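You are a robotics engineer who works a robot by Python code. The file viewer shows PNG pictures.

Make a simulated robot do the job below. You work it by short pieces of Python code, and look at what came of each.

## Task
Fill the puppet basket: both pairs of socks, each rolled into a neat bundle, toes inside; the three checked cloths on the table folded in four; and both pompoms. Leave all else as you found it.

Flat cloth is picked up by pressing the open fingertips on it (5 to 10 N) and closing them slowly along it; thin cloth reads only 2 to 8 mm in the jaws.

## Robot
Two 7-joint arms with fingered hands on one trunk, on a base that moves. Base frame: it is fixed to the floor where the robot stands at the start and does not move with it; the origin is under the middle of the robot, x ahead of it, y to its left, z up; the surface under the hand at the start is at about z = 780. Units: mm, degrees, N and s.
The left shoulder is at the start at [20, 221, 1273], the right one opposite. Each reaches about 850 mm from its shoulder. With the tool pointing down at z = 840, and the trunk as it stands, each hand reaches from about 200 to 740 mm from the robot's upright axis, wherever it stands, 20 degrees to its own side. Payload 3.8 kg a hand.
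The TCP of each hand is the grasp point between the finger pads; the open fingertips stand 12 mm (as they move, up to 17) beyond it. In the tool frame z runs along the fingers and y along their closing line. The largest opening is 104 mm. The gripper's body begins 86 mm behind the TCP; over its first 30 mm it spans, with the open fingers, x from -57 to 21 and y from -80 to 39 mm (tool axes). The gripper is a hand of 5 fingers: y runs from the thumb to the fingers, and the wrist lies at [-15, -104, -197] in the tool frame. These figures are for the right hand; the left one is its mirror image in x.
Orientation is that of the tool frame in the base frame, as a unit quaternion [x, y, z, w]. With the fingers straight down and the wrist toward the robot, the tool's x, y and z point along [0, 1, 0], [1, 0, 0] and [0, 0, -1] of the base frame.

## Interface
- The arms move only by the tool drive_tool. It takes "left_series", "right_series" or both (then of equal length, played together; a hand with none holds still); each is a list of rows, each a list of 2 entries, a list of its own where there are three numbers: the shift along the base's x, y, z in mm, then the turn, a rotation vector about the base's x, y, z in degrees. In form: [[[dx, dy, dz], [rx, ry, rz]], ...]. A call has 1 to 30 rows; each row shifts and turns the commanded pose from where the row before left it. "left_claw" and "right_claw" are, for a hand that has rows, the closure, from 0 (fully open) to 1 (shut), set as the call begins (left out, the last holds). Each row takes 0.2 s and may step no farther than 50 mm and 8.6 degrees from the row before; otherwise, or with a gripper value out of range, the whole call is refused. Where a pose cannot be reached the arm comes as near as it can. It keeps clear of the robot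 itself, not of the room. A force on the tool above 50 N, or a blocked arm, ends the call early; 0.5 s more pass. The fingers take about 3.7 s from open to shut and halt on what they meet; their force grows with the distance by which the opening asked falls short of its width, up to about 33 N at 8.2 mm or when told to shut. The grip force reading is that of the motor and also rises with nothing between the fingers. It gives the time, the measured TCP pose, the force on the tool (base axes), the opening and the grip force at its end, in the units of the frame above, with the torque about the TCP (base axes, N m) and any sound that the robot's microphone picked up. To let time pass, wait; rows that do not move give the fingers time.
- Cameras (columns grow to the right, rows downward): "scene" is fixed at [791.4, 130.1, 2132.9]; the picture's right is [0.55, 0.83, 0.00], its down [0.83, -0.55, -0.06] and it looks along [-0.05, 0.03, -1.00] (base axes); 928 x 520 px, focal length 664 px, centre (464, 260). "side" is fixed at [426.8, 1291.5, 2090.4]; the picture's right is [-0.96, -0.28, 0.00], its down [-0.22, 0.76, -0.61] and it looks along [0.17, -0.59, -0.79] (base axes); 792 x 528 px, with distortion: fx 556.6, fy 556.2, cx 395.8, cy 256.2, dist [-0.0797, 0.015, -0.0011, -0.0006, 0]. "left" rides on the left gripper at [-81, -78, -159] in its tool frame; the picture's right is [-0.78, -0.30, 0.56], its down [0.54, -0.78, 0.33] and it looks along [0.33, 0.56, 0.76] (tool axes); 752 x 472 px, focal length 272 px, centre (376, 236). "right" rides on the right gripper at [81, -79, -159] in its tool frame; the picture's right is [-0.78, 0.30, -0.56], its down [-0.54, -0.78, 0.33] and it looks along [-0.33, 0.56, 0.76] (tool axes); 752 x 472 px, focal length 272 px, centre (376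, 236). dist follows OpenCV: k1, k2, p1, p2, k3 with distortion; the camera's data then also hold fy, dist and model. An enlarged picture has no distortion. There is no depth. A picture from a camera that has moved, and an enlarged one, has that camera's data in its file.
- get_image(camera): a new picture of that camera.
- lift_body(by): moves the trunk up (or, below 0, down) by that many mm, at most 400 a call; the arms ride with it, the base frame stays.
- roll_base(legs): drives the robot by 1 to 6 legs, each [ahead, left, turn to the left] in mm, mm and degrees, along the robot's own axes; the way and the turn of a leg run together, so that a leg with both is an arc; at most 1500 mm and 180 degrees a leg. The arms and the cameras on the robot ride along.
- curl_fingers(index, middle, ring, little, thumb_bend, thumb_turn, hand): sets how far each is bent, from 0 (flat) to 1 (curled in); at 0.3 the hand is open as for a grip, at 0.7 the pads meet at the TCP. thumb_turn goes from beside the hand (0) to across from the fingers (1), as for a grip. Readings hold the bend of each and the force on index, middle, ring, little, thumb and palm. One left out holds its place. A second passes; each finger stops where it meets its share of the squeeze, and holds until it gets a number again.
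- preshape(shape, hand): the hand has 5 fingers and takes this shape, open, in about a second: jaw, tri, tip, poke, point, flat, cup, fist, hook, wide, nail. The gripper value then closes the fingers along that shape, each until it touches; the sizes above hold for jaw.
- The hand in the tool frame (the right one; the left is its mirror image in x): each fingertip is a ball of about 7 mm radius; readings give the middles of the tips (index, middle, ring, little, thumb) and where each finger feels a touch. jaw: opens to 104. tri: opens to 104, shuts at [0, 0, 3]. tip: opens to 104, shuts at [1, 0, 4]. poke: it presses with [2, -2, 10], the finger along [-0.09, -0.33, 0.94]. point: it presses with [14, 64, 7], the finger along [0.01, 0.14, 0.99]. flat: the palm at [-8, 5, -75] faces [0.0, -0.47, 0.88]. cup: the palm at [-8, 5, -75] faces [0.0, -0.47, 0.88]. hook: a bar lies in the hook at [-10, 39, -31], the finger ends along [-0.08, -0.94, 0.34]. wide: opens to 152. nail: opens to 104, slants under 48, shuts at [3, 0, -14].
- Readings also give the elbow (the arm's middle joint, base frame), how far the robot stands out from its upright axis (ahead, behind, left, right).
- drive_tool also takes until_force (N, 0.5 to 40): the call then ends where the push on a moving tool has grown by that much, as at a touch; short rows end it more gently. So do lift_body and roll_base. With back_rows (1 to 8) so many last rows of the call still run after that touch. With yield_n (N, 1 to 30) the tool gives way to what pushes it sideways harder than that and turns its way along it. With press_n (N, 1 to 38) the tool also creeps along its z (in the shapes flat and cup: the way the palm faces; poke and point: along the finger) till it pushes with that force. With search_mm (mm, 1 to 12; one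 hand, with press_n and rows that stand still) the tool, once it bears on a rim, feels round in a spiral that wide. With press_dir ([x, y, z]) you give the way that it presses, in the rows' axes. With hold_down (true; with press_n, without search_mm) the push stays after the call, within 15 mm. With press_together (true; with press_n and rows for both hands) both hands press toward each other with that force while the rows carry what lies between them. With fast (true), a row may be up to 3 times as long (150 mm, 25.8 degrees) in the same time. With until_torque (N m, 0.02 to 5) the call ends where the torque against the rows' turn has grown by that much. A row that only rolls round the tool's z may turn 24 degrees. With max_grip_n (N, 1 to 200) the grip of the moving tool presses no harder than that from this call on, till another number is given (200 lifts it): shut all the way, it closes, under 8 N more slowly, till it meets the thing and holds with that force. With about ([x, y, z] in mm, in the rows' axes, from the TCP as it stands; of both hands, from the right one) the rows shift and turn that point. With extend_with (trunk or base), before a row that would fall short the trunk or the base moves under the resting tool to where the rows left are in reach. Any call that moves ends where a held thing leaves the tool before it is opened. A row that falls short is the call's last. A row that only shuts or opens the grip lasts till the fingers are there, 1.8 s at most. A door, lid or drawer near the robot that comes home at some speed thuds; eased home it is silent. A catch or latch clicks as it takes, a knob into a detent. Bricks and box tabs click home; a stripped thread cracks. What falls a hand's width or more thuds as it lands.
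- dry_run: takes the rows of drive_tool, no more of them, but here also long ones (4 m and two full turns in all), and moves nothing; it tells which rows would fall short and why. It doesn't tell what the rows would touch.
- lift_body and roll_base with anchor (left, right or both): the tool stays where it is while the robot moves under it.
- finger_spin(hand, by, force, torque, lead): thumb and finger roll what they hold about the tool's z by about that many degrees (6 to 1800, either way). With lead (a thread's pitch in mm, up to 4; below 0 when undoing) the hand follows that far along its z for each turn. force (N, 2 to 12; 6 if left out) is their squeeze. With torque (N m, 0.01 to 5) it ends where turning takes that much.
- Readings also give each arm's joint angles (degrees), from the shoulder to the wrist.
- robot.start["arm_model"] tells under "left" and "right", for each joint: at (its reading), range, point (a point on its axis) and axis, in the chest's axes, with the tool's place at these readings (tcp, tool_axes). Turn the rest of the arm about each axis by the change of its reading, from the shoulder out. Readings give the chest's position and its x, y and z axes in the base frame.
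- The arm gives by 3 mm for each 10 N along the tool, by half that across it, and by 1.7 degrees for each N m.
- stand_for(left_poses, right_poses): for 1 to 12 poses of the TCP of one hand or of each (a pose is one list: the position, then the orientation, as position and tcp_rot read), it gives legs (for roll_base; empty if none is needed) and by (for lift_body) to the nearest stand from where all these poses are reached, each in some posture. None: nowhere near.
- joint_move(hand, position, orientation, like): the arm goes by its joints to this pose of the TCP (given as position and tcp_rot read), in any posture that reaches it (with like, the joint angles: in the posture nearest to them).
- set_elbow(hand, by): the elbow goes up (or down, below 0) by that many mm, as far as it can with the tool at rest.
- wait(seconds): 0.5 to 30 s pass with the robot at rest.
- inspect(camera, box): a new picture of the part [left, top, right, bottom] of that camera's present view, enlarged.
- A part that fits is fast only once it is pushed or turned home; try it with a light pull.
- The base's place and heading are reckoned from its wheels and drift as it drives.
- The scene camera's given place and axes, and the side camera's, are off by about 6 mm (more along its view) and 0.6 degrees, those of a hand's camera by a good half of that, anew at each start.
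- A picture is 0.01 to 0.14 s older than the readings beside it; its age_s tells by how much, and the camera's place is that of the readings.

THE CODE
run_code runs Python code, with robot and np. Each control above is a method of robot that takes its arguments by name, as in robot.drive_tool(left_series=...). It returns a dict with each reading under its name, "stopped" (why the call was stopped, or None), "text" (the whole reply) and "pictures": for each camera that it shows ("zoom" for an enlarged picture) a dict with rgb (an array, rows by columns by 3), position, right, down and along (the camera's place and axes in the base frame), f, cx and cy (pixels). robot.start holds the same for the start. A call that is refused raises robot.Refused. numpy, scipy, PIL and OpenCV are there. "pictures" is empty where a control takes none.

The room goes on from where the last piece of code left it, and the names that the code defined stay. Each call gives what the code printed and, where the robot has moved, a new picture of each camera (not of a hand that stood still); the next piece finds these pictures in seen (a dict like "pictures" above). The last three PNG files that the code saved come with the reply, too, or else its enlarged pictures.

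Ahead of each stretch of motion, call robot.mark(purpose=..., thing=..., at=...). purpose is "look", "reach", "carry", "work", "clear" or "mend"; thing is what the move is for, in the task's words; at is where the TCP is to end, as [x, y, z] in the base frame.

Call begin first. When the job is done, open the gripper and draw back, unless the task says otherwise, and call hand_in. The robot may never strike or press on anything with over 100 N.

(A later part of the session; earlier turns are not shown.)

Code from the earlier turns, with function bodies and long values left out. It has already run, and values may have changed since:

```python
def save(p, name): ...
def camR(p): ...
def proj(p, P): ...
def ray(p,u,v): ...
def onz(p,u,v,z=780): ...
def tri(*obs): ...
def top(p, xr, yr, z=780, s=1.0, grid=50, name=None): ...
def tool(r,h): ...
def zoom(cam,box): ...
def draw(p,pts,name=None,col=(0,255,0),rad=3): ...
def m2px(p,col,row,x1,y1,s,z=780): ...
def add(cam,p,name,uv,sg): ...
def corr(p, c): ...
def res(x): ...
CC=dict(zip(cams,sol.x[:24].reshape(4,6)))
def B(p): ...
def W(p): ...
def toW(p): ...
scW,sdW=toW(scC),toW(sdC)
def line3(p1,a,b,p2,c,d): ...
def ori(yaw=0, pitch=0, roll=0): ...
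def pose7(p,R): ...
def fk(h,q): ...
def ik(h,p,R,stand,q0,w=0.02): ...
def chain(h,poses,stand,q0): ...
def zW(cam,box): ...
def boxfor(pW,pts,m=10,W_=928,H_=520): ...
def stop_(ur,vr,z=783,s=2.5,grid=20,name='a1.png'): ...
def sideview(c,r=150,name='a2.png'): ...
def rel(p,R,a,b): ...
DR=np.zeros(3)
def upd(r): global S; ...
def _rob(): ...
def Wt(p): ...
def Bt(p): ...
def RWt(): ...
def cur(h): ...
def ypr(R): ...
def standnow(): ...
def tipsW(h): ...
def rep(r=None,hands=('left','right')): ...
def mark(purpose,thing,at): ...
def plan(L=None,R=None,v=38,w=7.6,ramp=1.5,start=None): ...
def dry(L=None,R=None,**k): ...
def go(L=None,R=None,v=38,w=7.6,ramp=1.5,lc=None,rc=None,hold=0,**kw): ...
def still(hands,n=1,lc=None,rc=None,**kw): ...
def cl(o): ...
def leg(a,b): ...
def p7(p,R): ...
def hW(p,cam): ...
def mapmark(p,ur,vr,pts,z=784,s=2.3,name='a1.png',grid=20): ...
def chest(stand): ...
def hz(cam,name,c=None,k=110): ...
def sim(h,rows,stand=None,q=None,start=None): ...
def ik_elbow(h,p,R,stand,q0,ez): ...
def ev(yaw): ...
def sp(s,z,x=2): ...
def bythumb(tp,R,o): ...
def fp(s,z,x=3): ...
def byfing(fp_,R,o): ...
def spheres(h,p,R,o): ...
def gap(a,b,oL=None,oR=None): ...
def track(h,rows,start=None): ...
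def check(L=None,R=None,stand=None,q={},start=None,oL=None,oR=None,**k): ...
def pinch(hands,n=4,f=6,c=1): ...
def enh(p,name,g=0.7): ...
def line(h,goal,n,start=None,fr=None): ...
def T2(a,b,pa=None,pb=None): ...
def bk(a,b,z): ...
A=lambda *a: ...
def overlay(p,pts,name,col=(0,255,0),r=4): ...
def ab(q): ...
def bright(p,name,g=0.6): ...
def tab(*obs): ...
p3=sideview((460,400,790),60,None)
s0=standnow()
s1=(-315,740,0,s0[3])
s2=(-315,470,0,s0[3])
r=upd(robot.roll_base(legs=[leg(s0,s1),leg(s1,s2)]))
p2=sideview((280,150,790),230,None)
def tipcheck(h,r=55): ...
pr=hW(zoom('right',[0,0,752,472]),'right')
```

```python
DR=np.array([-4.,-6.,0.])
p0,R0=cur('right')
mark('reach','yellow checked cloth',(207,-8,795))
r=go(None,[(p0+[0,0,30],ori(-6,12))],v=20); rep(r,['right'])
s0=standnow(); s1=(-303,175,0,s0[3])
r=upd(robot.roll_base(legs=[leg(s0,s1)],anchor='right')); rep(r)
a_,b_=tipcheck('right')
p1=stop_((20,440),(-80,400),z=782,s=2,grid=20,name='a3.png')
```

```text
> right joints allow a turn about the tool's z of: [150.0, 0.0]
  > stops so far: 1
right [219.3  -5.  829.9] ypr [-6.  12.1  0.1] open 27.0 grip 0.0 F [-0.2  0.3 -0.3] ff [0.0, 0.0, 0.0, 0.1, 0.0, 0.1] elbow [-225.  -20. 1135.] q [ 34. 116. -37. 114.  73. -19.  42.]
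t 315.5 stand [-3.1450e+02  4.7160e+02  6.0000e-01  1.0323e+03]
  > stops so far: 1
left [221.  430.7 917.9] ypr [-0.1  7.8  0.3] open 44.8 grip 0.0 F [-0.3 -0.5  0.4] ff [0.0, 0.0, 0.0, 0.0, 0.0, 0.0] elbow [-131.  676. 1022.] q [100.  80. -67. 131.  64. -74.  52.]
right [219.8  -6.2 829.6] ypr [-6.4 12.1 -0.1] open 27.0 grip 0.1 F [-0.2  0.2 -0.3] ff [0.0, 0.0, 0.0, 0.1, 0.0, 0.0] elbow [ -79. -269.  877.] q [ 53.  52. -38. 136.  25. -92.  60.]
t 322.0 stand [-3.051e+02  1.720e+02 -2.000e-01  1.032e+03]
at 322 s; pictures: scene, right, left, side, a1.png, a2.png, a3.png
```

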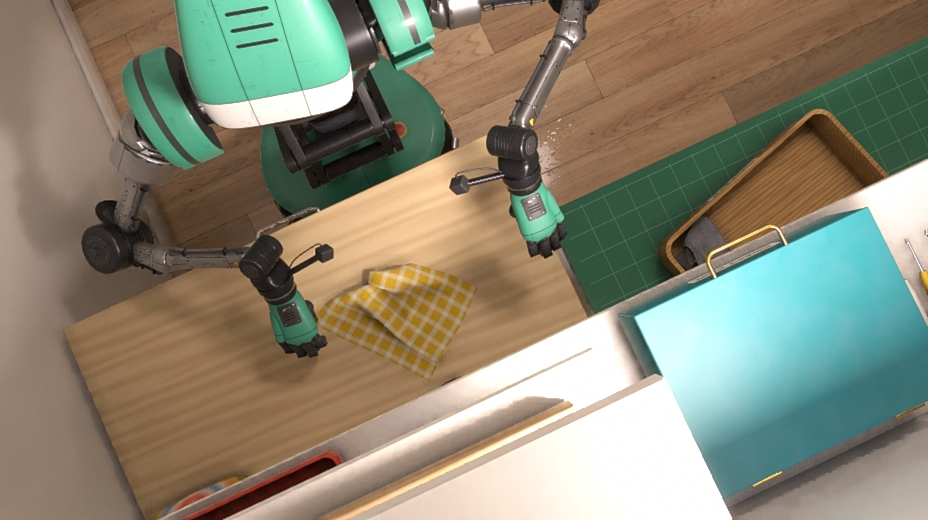

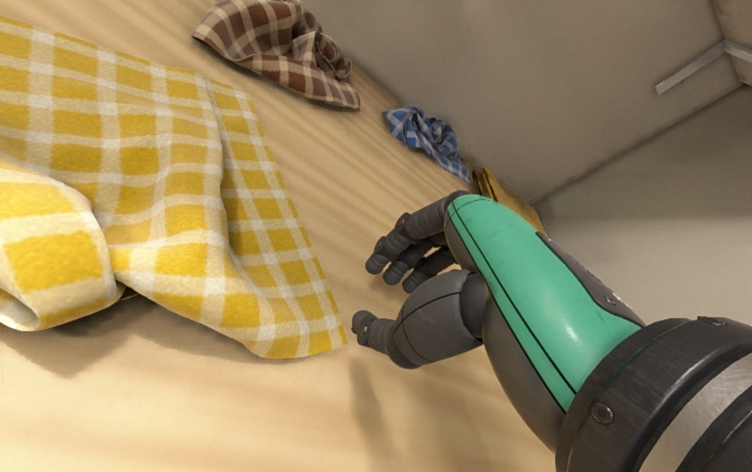

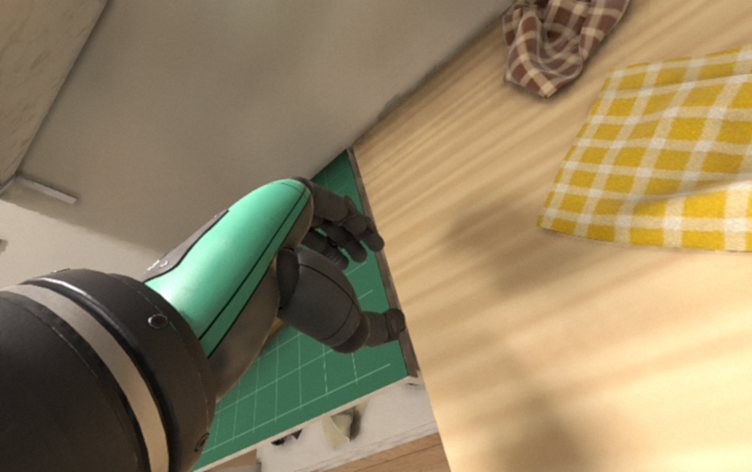

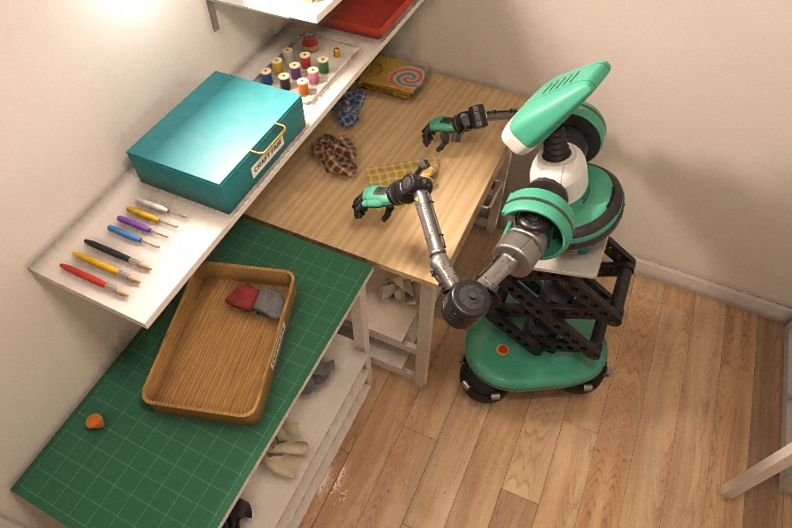

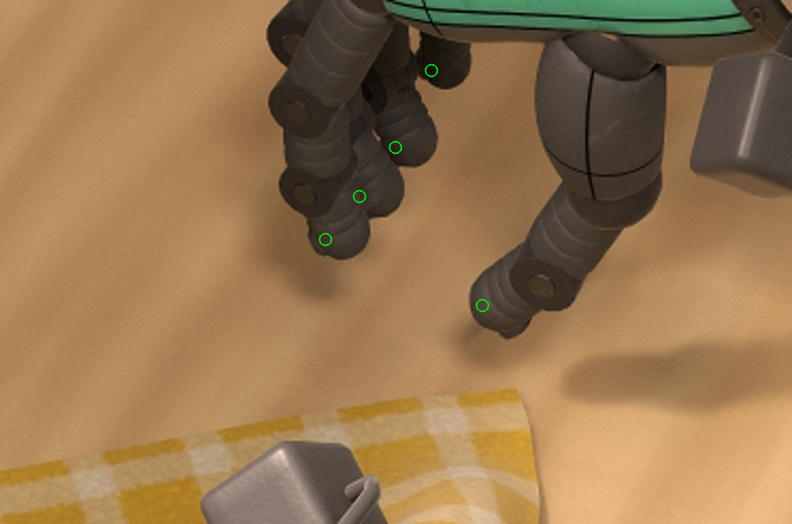

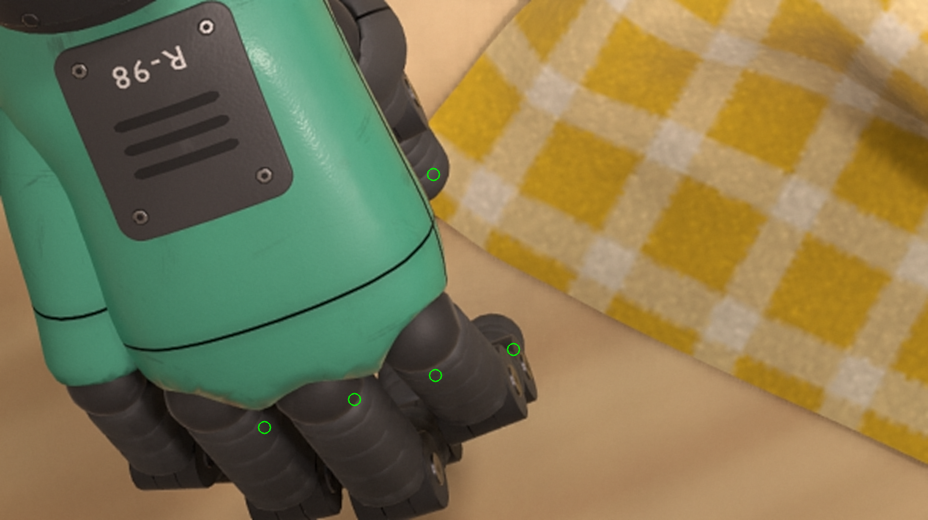

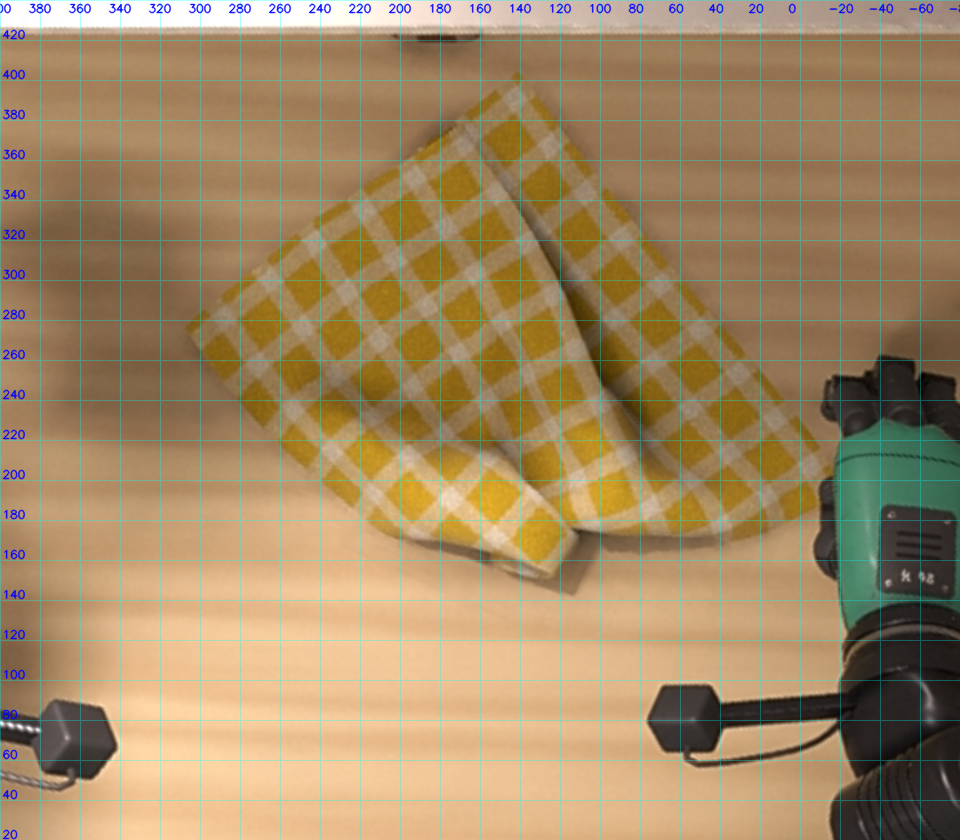

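```python
DR=np.array([-6.5,-7.5,0.])
pl=hW(zoom('left',[0,0,752,472]),'left'); pr=hW(zoom('right',[0,0,752,472]),'right')
print('left cam C3,C2',onz(pl,538,226,782).round(1),onz(pl,612,68,782).round(1),' right cam C1,C2',onz(pr,347,344,782).round(1),onz(pr,246,92,782).round(1), 'side C1',onz(a_,518,389,782).round(1))
def two(c,yaw,pitch,D,roll=4):
    e_,nn=ev(yaw); c=np.array(c,float)
    return (c+nn*D/2,ori(yaw,pitch,-roll)),(c-nn*D/2,ori(yaw,pitch,roll))
def twos(lst,D,roll=4):
    L=[];R=[]
    for c,yw,pt in lst:
        a,b=two(c,yw,pt,D,roll); L.append(a); R.append(b)
    return L,R
D=228; o=20
Lp=bythumb((373,150,788),ori(-51.5,1,-4),o); Rp=bythumb((195,7,790),ori(-51.5,1,4),o)
print(Lp[0].round(),Rp[0].round())
lst=[((280,85,850),-45,8),((235,140,950),-20,20),((190,165,1005),0,25),((190,165,965),0,22),((250,165,910),0,15),((310,165,860),0,10),((265,165,852),0,30),((230,165,825),0,42),((212,165,803),0,45)]
Lw,Rw=twos(lst,D)
for zc in (1032,1110,1160):
    st=(standnow()[0],standnow()[1],standnow()[2],zc)
    qs={h:ik(h,*tg,st,q0)[0] for h,tg,q0 in [('left',Lp,[60,20,-60,70,40,-70,10]),('right',Rp,[45,60,-40,120,40,-70,80])]}
    print(zc,{h:(ik(h,*tg,st,qs[h])[1].round(1),qs[h].round()) for h,tg in [('left',Lp),('right',Rp)]})
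    print(check(Lw,Rw,stand=st,q=qs,start={'left':Lp,'right':Rp},oL=0,oR=0,v=25))
```

```text
left cam C3,C2 [267.5 307.3 782. ] [394.8 143.4 782. ]  right cam C1,C2 [191.  -22.1 782. ] [395.  140.8 782. ] side C1 [196.3 -23.5 782. ]
[384. 136. 791.] [206.  -7. 793.]
1032 {'left': (np.float64(0.0), array([ 80.,   4., -46.,  51.,  61., -69., -20.])), 'right': (np.float64(0.0), array([  82.,   46.,  -74.,  120.,   41., -113.,  114.]))}
left 29 rows err 0.0 0.0 elbow v min 399.0 z min 826.0 wrist v min 243.0 z min 867.0 cam z min 863.0  LOW! 
   q min [  28.    6.  -50.   54.  -33. -109.  -18.] max [ 79.  49. -30. 140.  60. -65.  77.] end [ 28.  49. -50. 137. -33. -65.  77.]
right 29 rows err 0.0 0.0 elbow v min -291.0 z min 945.0 wrist v min 22.0 z min 868.0 cam z min 863.0   
   q min [  78.   46.  -99.  111.  -26. -113.   69.] max [112.  60. -73. 140.  51. -68. 116.] end [ 78.  60. -99. 137. -26. -77. 102.]
hand gap 39
False
1110 {'left': (np.float64(0.0), array([ 77.,  -4., -44.,  29.,  62., -59., -34.])), 'right': (np.float64(0.0), array([  52.,   37.,  -57.,  112.,   17., -110.,  101.]))}
left 29 rows err 0.0 0.0 elbow v min 367.0 z min 859.0 wrist v min 243.0 z min 867.0 cam z min 863.0   
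   q min [ 10.  -1. -44.  36. -46. -97. -30.] max [ 74.  37. -30. 139.  61. -49.  78.] end [ 10.  37. -41. 123. -46. -49.  78.]
right 29 rows err 0.0 0.0 elbow v min -282.0 z min 933.0 wrist v min 22.0 z min 868.0 cam z min 863.0   
   q min [  44.   37.  -77.  105.  -41. -113.   62.] max [ 76.  57. -57. 139.  32. -64. 102.] end [ 44.  54. -77. 123. -41. -65. 100.]
hand gap 39
True
1160 {'left': (np.float64(7.5), array([ 77.,  -9., -49.,  11.,  73., -48., -46.])), 'right': (np.float64(0.0), array([  47.,   35.,  -59.,  105.,   13., -103.,  102.]))}
left 29 rows err 3.9 1.4 elbow v min 322.0 z min 910.0 wrist v min 244.0 z min 867.0 cam z min 863.0   
   q min [ 11.  -9. -52.  11. -54. -87. -45.] max [ 78.  42. -37. 137.  74. -47.  89.] end [ 11.  37. -46. 113. -54. -47.  89.]
right 29 rows err 0.0 0.0 elbow v min -276.0 z min 961.0 wrist v min 22.0 z min 868.0 cam z min 863.0   
   q min [  31.   36.  -70.   99.  -49. -108.   60.] max [ 60.  55. -57. 137.  25. -57. 103.] end [ 31.  48. -70. 113. -49. -58. 103.]
hand gap 39
True
at 322 s; pictures: 489_zoom.png, 490_zoom.png
```

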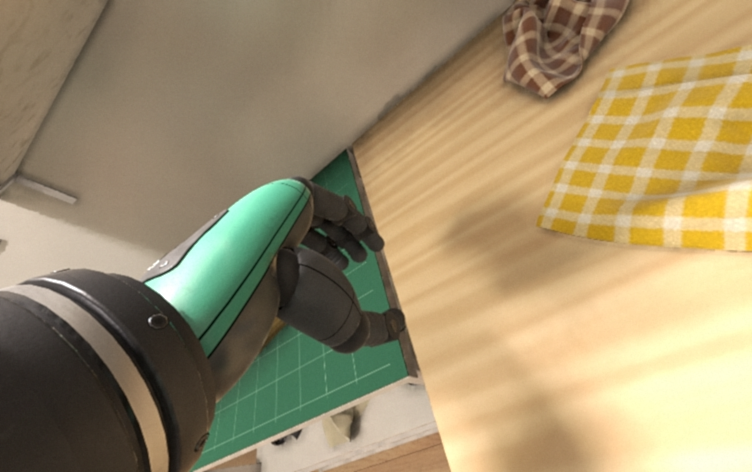

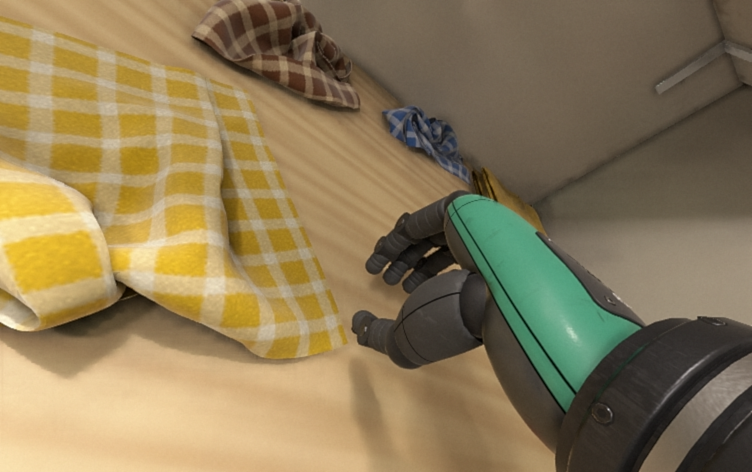

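```python
q1=hW(zoom('right',[320,220,480,360]),'right'); overlay(q1,tipsW('right'),'a1.png',r=6)
q2=hW(zoom('left',[290,210,450,360]),'left'); overlay(q2,tipsW('left'),'a2.png',r=6)
t=tipsW('left'); a=sideview(t[[0,4]].mean(0),55,None); overlay(a,t,'a3.png',r=6)
print(CC)
```

```text
{'scene': array([ 0.363532  , -0.30920364,  0.07645313, -1.80484377,  0.57123247,
        9.89784335]), 'side': array([ 0.16417849, -0.30991492,  0.01836226,  0.31894287, -1.6786907 ,
        4.9534323 ]), 'left': array([ 0.16283767, -0.07359249,  0.37097556, -0.20293743,  3.28664713,
       -4.26715068]), 'right': array([ 0.23965613,  0.31423363,  0.44348696, -0.09313375,  0.41865745,
        4.64309124])}
at 322 s; pictures: a1.png, a2.png, a3.png
```

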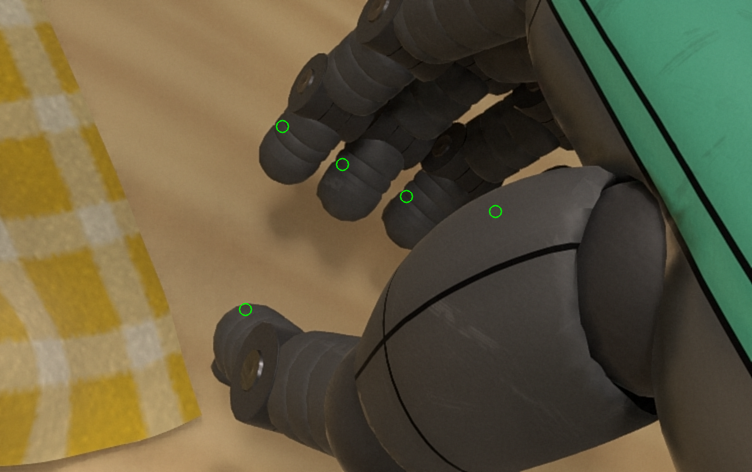

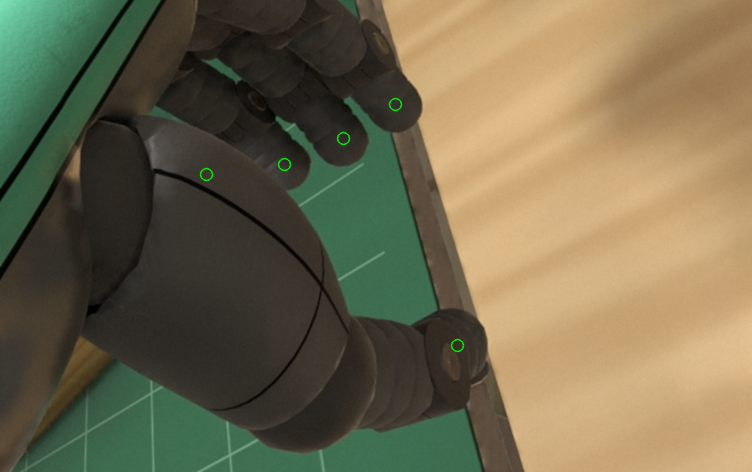

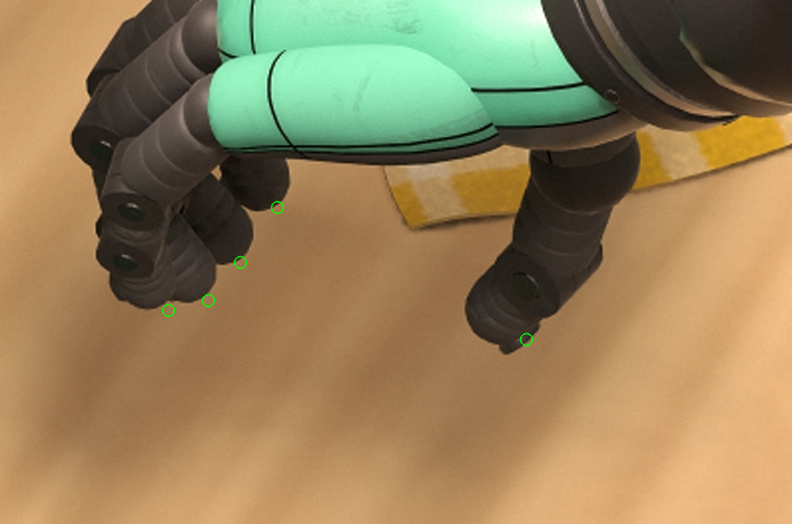

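```python
DR=np.array([-1.,-8.,0.])
TO={'right':A(-2,-5,0),'left':A(0,0,0)}
def tru(h,pose): return (pose[0]-pose[1].apply(TO[h]),pose[1])
def tipsT(h): return tipsW(h)+cur(h)[1].apply(TO[h])
o=20
Lp=tru('left',bythumb((372,151,789),ori(-51.5,1,-3),o)); Rp=tru('right',bythumb((197,8,791),ori(-51.5,1,3),o))
up=lambda pose,dz:(pose[0]+[0,0,dz],pose[1])
Lw=[(A(320,240,880),ori(-35,5,-2)),up(Lp,22)]; Rw=[(Rp[0]+[6,0,40],ori(-35,5,2)),up(Rp,22)]
print(check(Lw,Rw,v=32,oL=o,oR=o)); dry(Lw,Rw,v=32)
```

```text
left 13 rows err 0.0 0.0 elbow v min 429.0 z min 982.0 wrist v min 238.0 z min 1009.0 cam z min 976.0   
   q min [ 93.  13. -75.  56.  64. -73. -12.] max [ 98.  77. -70. 127.  85. -59.  51.] end [ 93.  13. -74.  56.  85. -59. -12.]
right 13 rows err 0.0 0.0 elbow v min -266.0 z min 867.0 wrist v min -4.0 z min 1002.0 cam z min 970.0   
   q min [  51.   40.  -79.  120.   20. -113.   61.] max [ 90.  51. -40. 133.  48. -92. 115.] end [  90.   46.  -79.  120.   48. -113.  115.]
hand gap 32
True
dry 13 rows: every row is in reach
left fingertips at the last pose, as now bent (base frame): [[894.0, -43.0, 812.0], [908.0, -35.0, 811.0], [923.0, -28.0, 814.0], [938.0, -21.0, 825.0], [868.0, 12.0, 812.0]]
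right fingertips at the last pose, as now bent (base frame): [[709.0, -147.0, 813.0], [694.0, -156.0, 814.0], [680.0, -164.0, 816.0], [667.0, -174.0, 827.0], [683.0, -115.0, 813.0]]
at 322 s; pictures: scene, side
```

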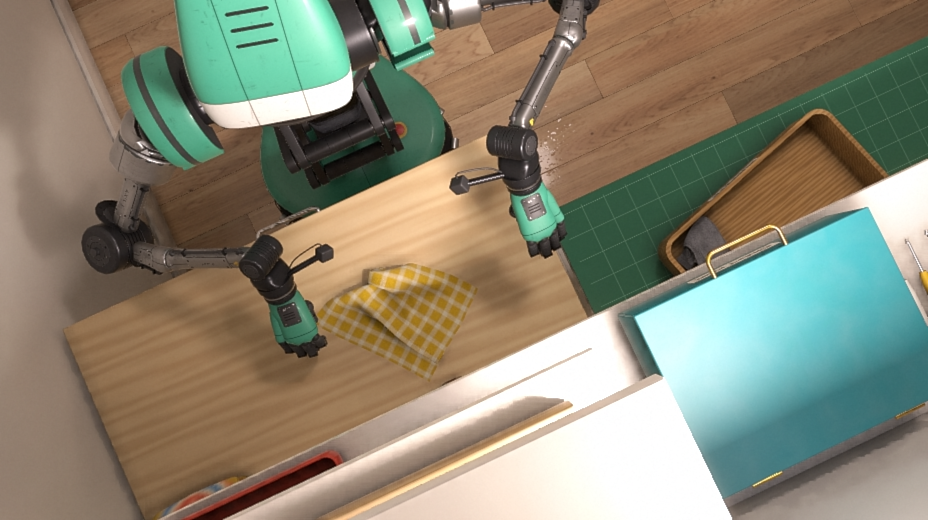

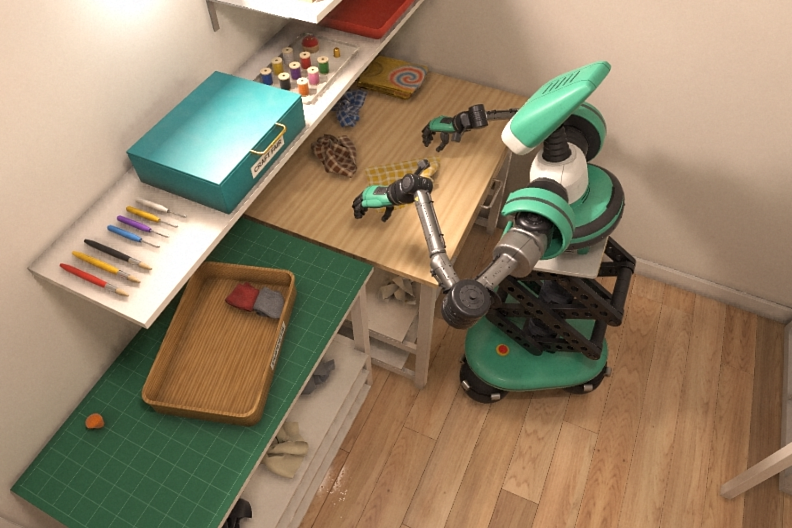

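```python
mark('reach','yellow checked cloth',Lp[0])
r=go(Lw,Rw,v=32,lc=cl(o),rc=cl(o)); rep(r)
def handmap(h,c,r=70,z=782,name='a1.png',extra=[]):
    p=hW(zoom(h,[220,150,540,420]),h); t=tipsT(h)
    mapmark(p,(c[0]-r,c[0]+r),(c[1]-r,c[1]+r),[t[0],t[1],t[4]]+list(extra),z=z,s=5,name=name,grid=10); return p
pl=handmap('left',(380,150),name='a1.png'); pr=handmap('right',(205,5),name='a2.png')
print(tipsT('left').round(1)); print(tipsT('right').round(1))
```

```text
> left joints allow a turn about the tool's z of: [30.0, -110.0]
  > right joints allow a turn about the tool's z of: [50.0, -280.0]
  > stops so far: 1
left [382.5 136.6 814.7] ypr [-51.4   0.9  -3.1] open 19.0 grip 0.0 F [ 0.2 -0.1  0.6] ff [0.0, 0.0, 0.0, 0.0, 0.1, 0.0] elbow [ 80. 441. 977.] q [ 97.  15. -73.  61.  83. -60.  -9.]
right [211.7  -9.2 816.6] ypr [-51.6   1.2   2.8] open 19.4 grip 0.0 F [ 0.   0.4 -0.1] ff [0.0, 0.0, 0.1, 0.0, 0.0, 0.0] elbow [   8. -245.  971.] q [  93.   47.  -77.  123.   48. -116.  116.]
t 325.0 stand [-3.0210e+02  1.7000e+02 -2.0000e-01  1.0315e+03]
[[389.  119.9 811.1]
 [400.9 129.7 810.5]
 [414.4 138.9 814. ]
 [427.6 147.9 824.7]
 [371.7 149.5 811.4]]
[[221.9 -15.7 813.9]
 [208.7 -26.9 811.5]
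 [196.2 -36.7 815.8]
 [185.2 -48.5 826.4]
 [195.    8.3 813.4]]
at 325 s; pictures: scene, right, left, side, a1.png, a2.png
```

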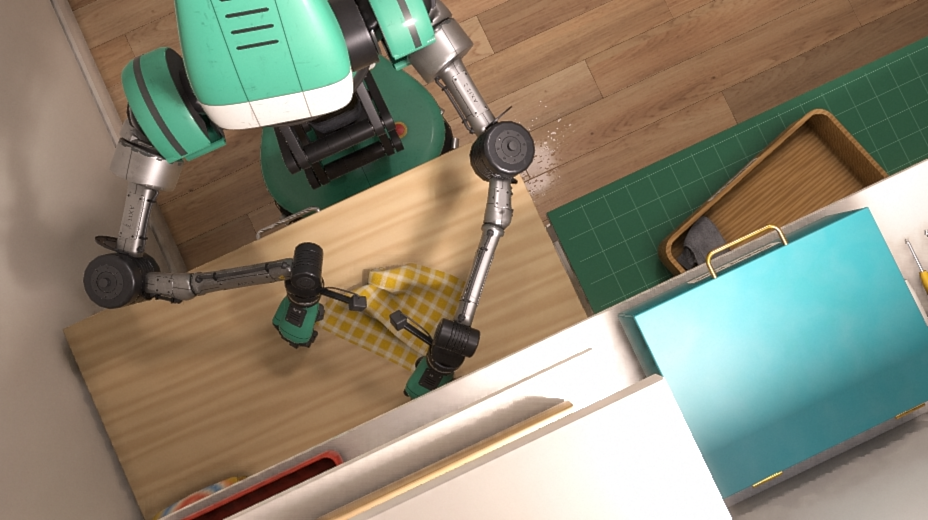

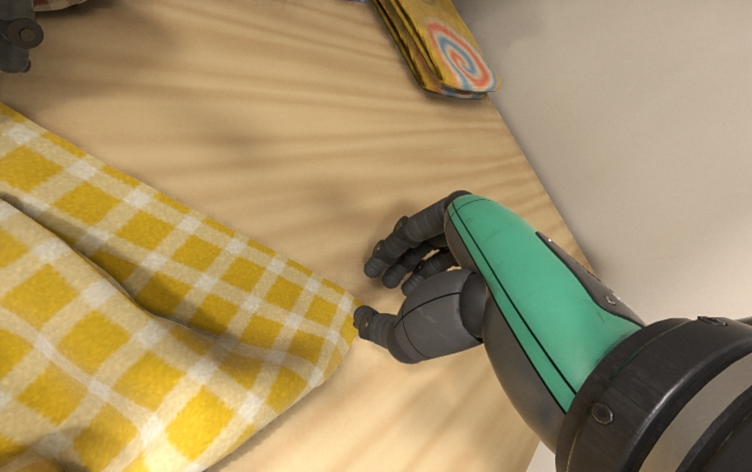

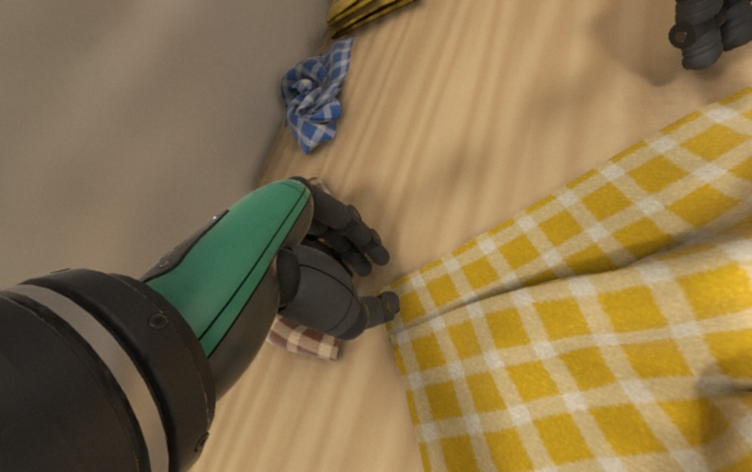

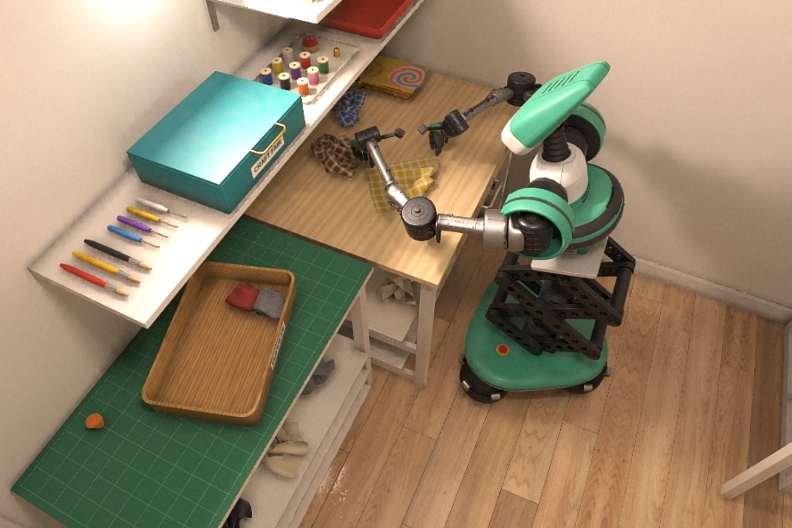

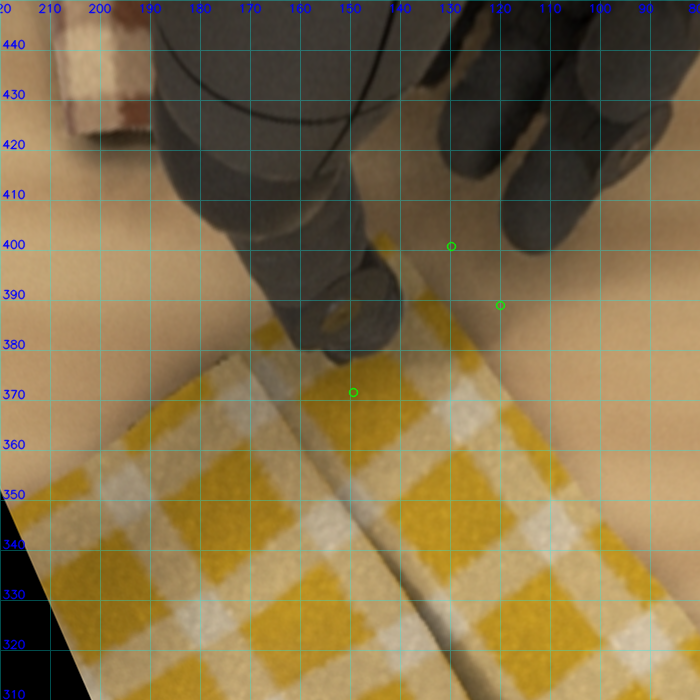

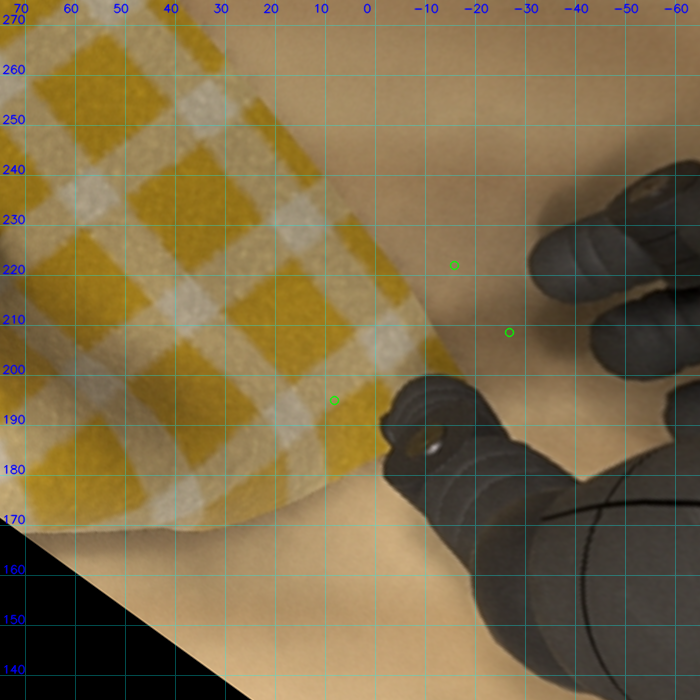

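```python
e,n_=ev(-51.5)
Lp2=(Lp[0]-e*4+[0,0,2],Lp[1]); Rp2=(Rp[0]-e*4+n_*3+[0,0,2],Rp[1])
r=go([Lp2],[Rp2],v=12,ramp=1)
r=pinch(['left','right'],n=3); print(tipsT('left').round(1)); print(tipsT('right').round(1))
pl=hz('left','a1.png',c=(400,285),k=70); pr=hz('right','a2.png',c=(350,295),k=70)
```

```text
left pressed z 790.0 F 3.8 tips z [786.4 785.9 789.4 800.2 786.7]
right pressed z 795.0 F 5.6 tips z [792.5 789.9 794.  804.4 792.1]
  > left joints allow a turn about the tool's z of: [30.0, -110.0]
  > right joints allow a turn about the tool's z of: [50.0, -280.0]
  > stops so far: 1
left [380.  140.8 791.3] ypr [-51.4   1.3  -3. ] open 0.0 grip 32.8 F [0.1 1.  5.7] ff [0.1, 0.1, 0.0, 0.1, 0.0, 0.0] elbow [ 76. 446. 964.] q [ 94.  16. -74.  62.  82. -58.  -9.]
right [212.4  -2.5 795.1] ypr [-51.6   1.1   3.4] open 0.0 grip 33.2 F [-0.6  0.1  6.5] ff [0.0, 2.3, 0.0, 0.0, 0.0, 0.0] elbow [  11. -243.  979.] q [  96.   46.  -84.  122.   48. -111.  120.]
t 329.4 stand [-3.0210e+02  1.7000e+02 -2.0000e-01  1.0321e+03]
[[376.9 134.9 787.3]
 [389.1 143.9 786.6]
 [400.3 156.7 789.5]
 [414.9 167.  801.5]
 [373.9 147.1 786.8]]
[[214.7   3.1 790.8]
 [206.   -8.4 790.1]
 [185.2 -17.1 791.7]
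 [174.8 -27.8 804.8]
 [206.7   4.3 792.9]]
at 329 s; pictures: scene, right, left, side, a1.png, a2.png
```

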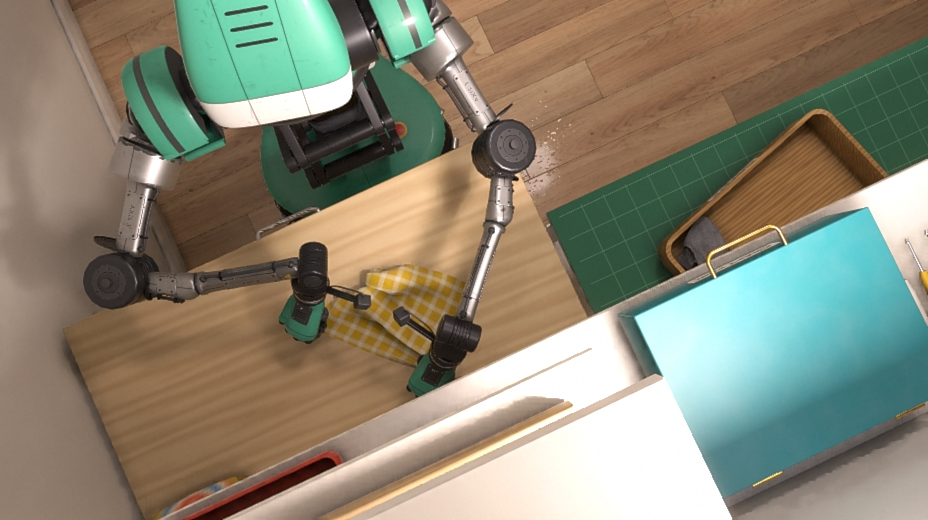

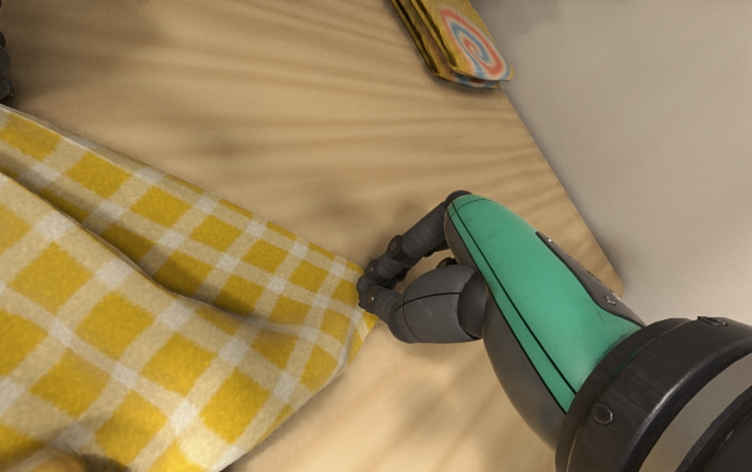

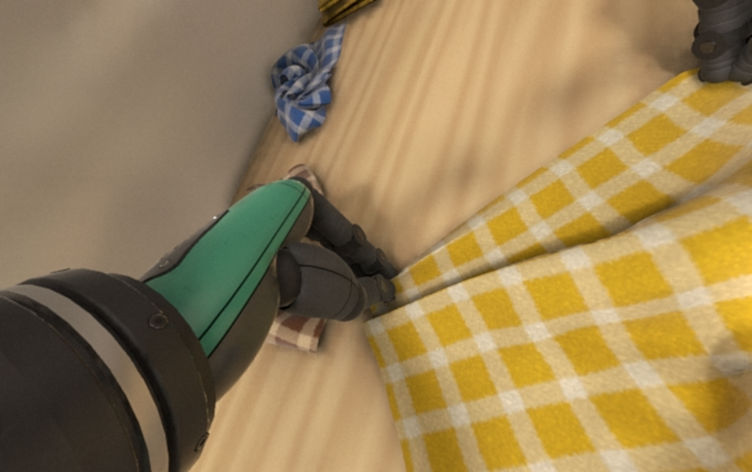

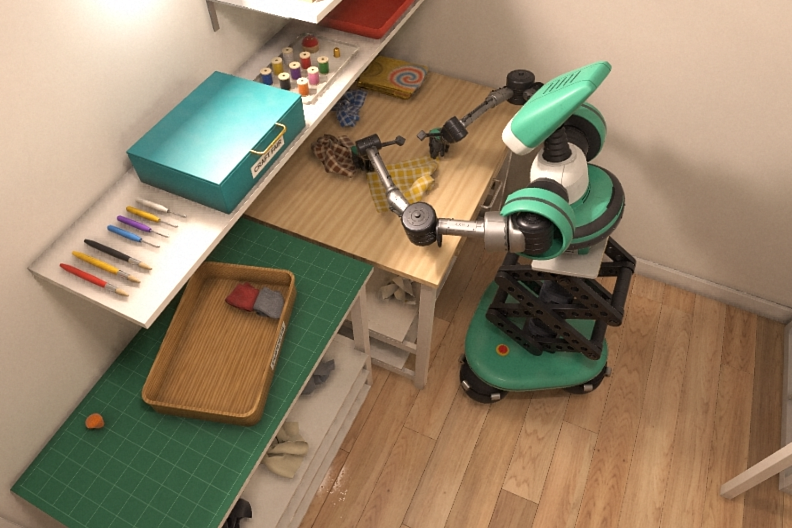

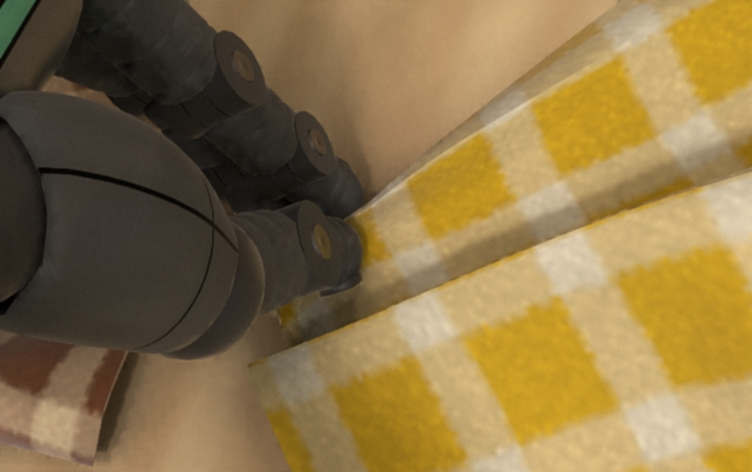

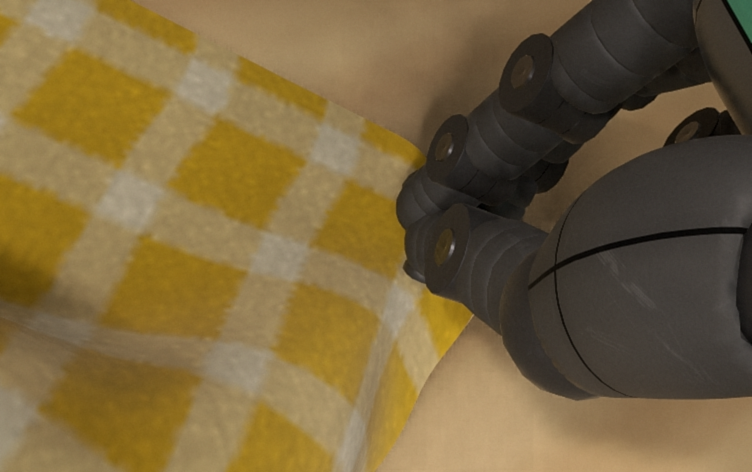

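```python
q=hW(zoom('left',[640,10,752,110]),'left'); bright(q,'a1.png',0.7)
q=sideview((205,-5,790),40,None); bright(q,'a2.png',0.7)
```

```text
at 329 s; pictures: a1.png, a2.png
```

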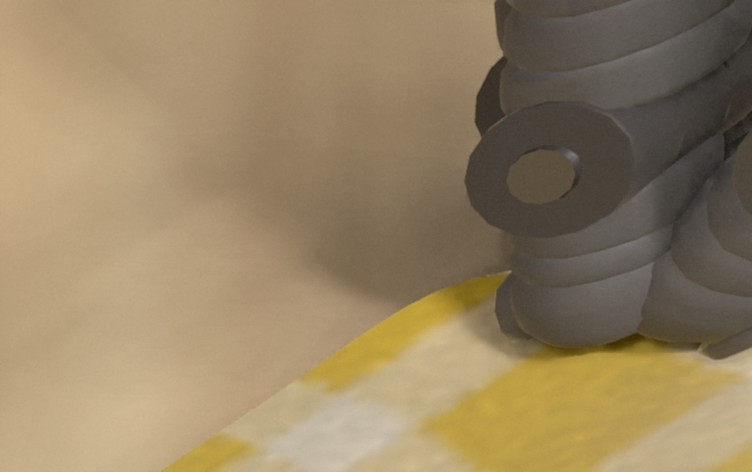

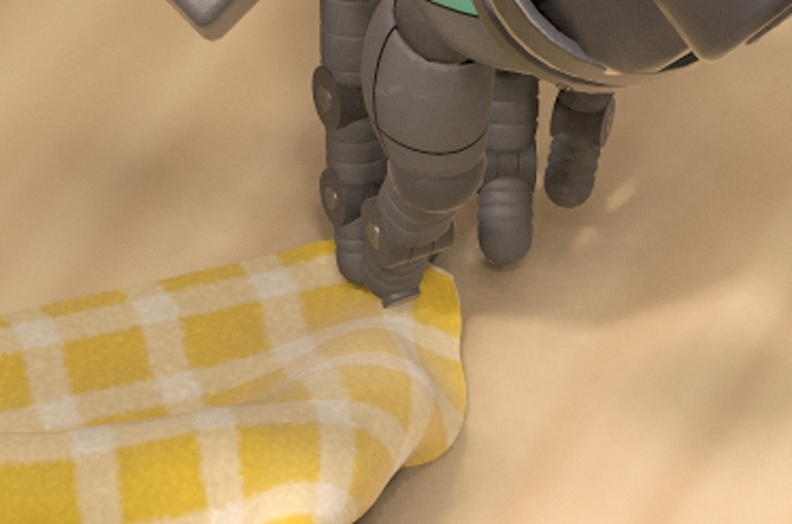

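```python
p0,R0=cur('right')
r=go(None,[(p0+[0,0,16],R0)],v=12,ramp=1); rep(r,['right'])
q=sideview((205,-5,790),50,None); bright(q,'a2.png',0.7)
pr=handmap('right',(205,5),name='a1.png')
```

```text
> right joints allow a turn about the tool's z of: [50.0, -280.0]
  > stops so far: 1
right [212.   -2.7 808.1] ypr [-51.6   1.    3.3] open 0.0 grip 32.9 F [ 0.2  0.4 -0.3] ff [0.0, 0.1, 0.0, 0.1, 0.1, 0.1] elbow [  13. -244. 1001.] q [ 102.   47.  -88.  122.   53. -110.  122.]
t 330.5 stand [-3.0210e+02  1.7000e+02 -2.0000e-01  1.0313e+03]
at 331 s; pictures: scene, right, side, a2.png, a1.png
```

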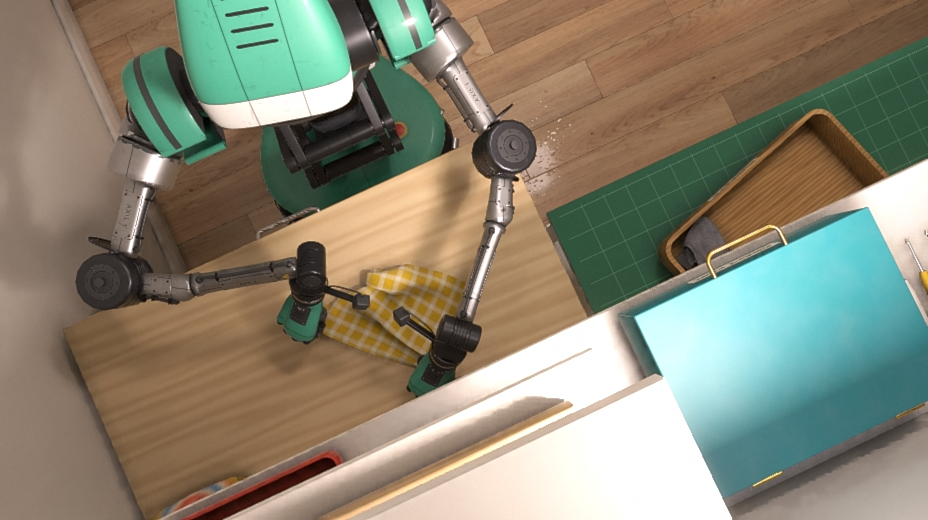

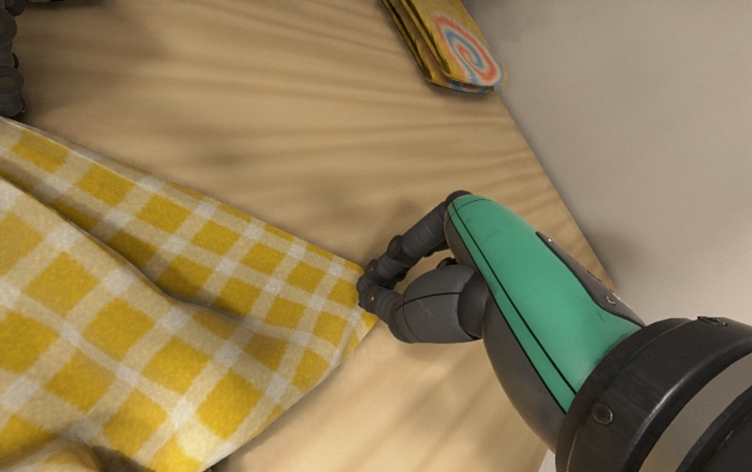

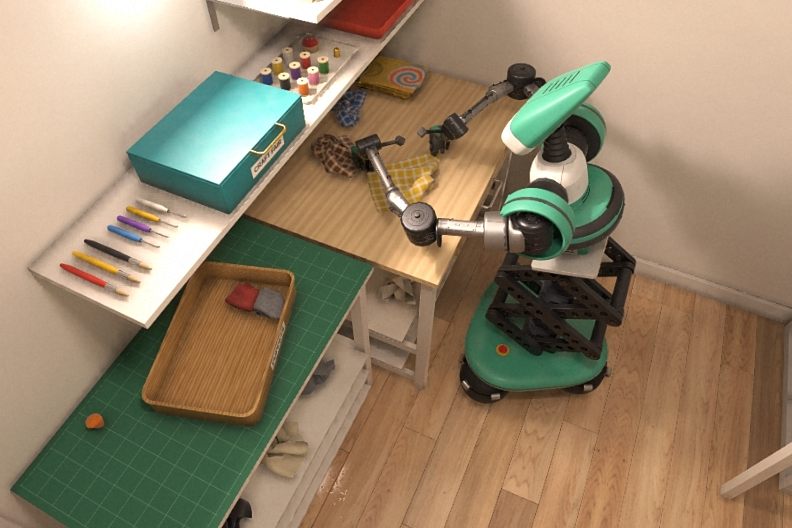

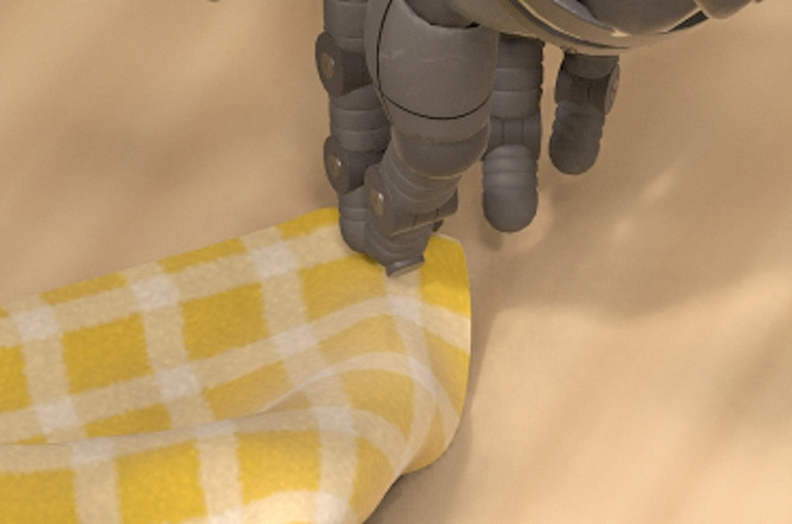

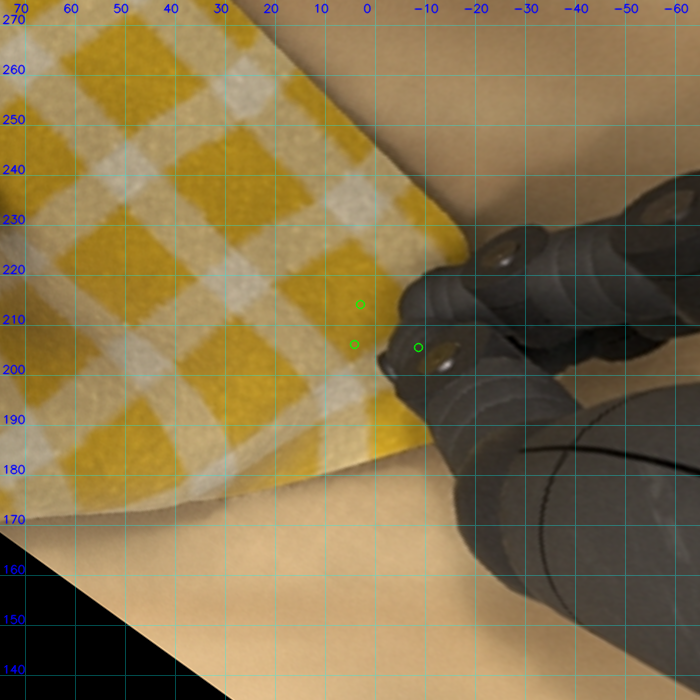

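```python
mark('work','yellow checked cloth',(215,55,800))
r=upd(robot.lift_body(by=105)); rep(r)
D=224
Lw,Rw=twos([((250,120,960),-25,15),((200,165,1010),0,28)],D,4)
ok=check(Lw,Rw,v=28,oL=0,oR=0); print(ok)
if ok:
    r=go(Lw,Rw,v=28); rep(r)
    p2=sideview((200,165,900),190,'a2.png')
    pl=hW(zoom('left',[300,200,752,472]),'left'); save(pl,'a1.png')
```

```text
> stops so far: 1
left [381.2 140.4 890.8] ypr [-51.4   0.9  -2.9] open 0.0 grip 32.6 F [0.2 0.1 0.3] ff [0.1, 0.0, 0.1, 0.1, 0.0, 0.0] elbow [  31.  368. 1056.] q [ 77.  -1. -42.  40.  58. -66. -27.]
right [214.2  -3.2 911.4] ypr [-51.6   1.1   3.3] open 0.0 grip 33.0 F [-0.1  0.4  0.2] ff [0.1, 0.1, 0.0, 0.1, 0.0, 0.1] elbow [ -31. -216. 1037.] q [  70.   39.  -64.  113.   33. -115.  105.]
t 332.4 stand [-3.0200e+02  1.7010e+02 -2.0000e-01  1.1474e+03]
left 11 rows err 0.0 0.0 elbow v min 383.0 z min 928.0 wrist v min 247.0 z min 1089.0 cam z min 1056.0   
   q min [ 36.   3. -42.  47.   5. -89. -22.] max [ 74.  32. -31. 138.  56. -67.  46.] end [ 36.  32. -32. 138.   5. -89.  46.]
right 11 rows err 0.0 0.0 elbow v min -287.0 z min 1051.0 wrist v min 24.0 z min 1107.0 cam z min 1075.0   
   q min [  73.   41.  -73.  114.   21. -113.   80.] max [ 78.  59. -69. 139.  35. -79. 106.] end [ 78.  59. -72. 139.  21. -79.  80.]
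hand gap 31
True
  > left joints allow a turn about the tool's z of: [250.0, -70.0]
  > right joints allow a turn about the tool's z of: [40.0, -250.0]
  > stops so far: 1
left [ 199.2  277.6 1012.4] ypr [-0.3 28.4 -4. ] open 0.0 grip 32.8 F [-0.9 -1.5 -0.8] ff [0.0, 0.0, 0.0, 0.1, 0.0, 0.0] elbow [-103.  543.  938.] q [ 38.  34. -33. 138.   6. -88.  48.]
right [ 198.8   53.7 1011.6] ypr [ 0.  27.8  4.1] open 0.0 grip 32.9 F [-0.3  0.5 -0.3] ff [0.0, 0.1, 0.0, 0.0, 0.0, 0.0] elbow [ -84. -284. 1080.] q [ 74.  58. -67. 139.  21. -80.  77.]
t 335.6 stand [-3.0210e+02  1.7000e+02 -2.0000e-01  1.1481e+03]
at 336 s; pictures: scene, right, left, side, a2.png, a1.png
```

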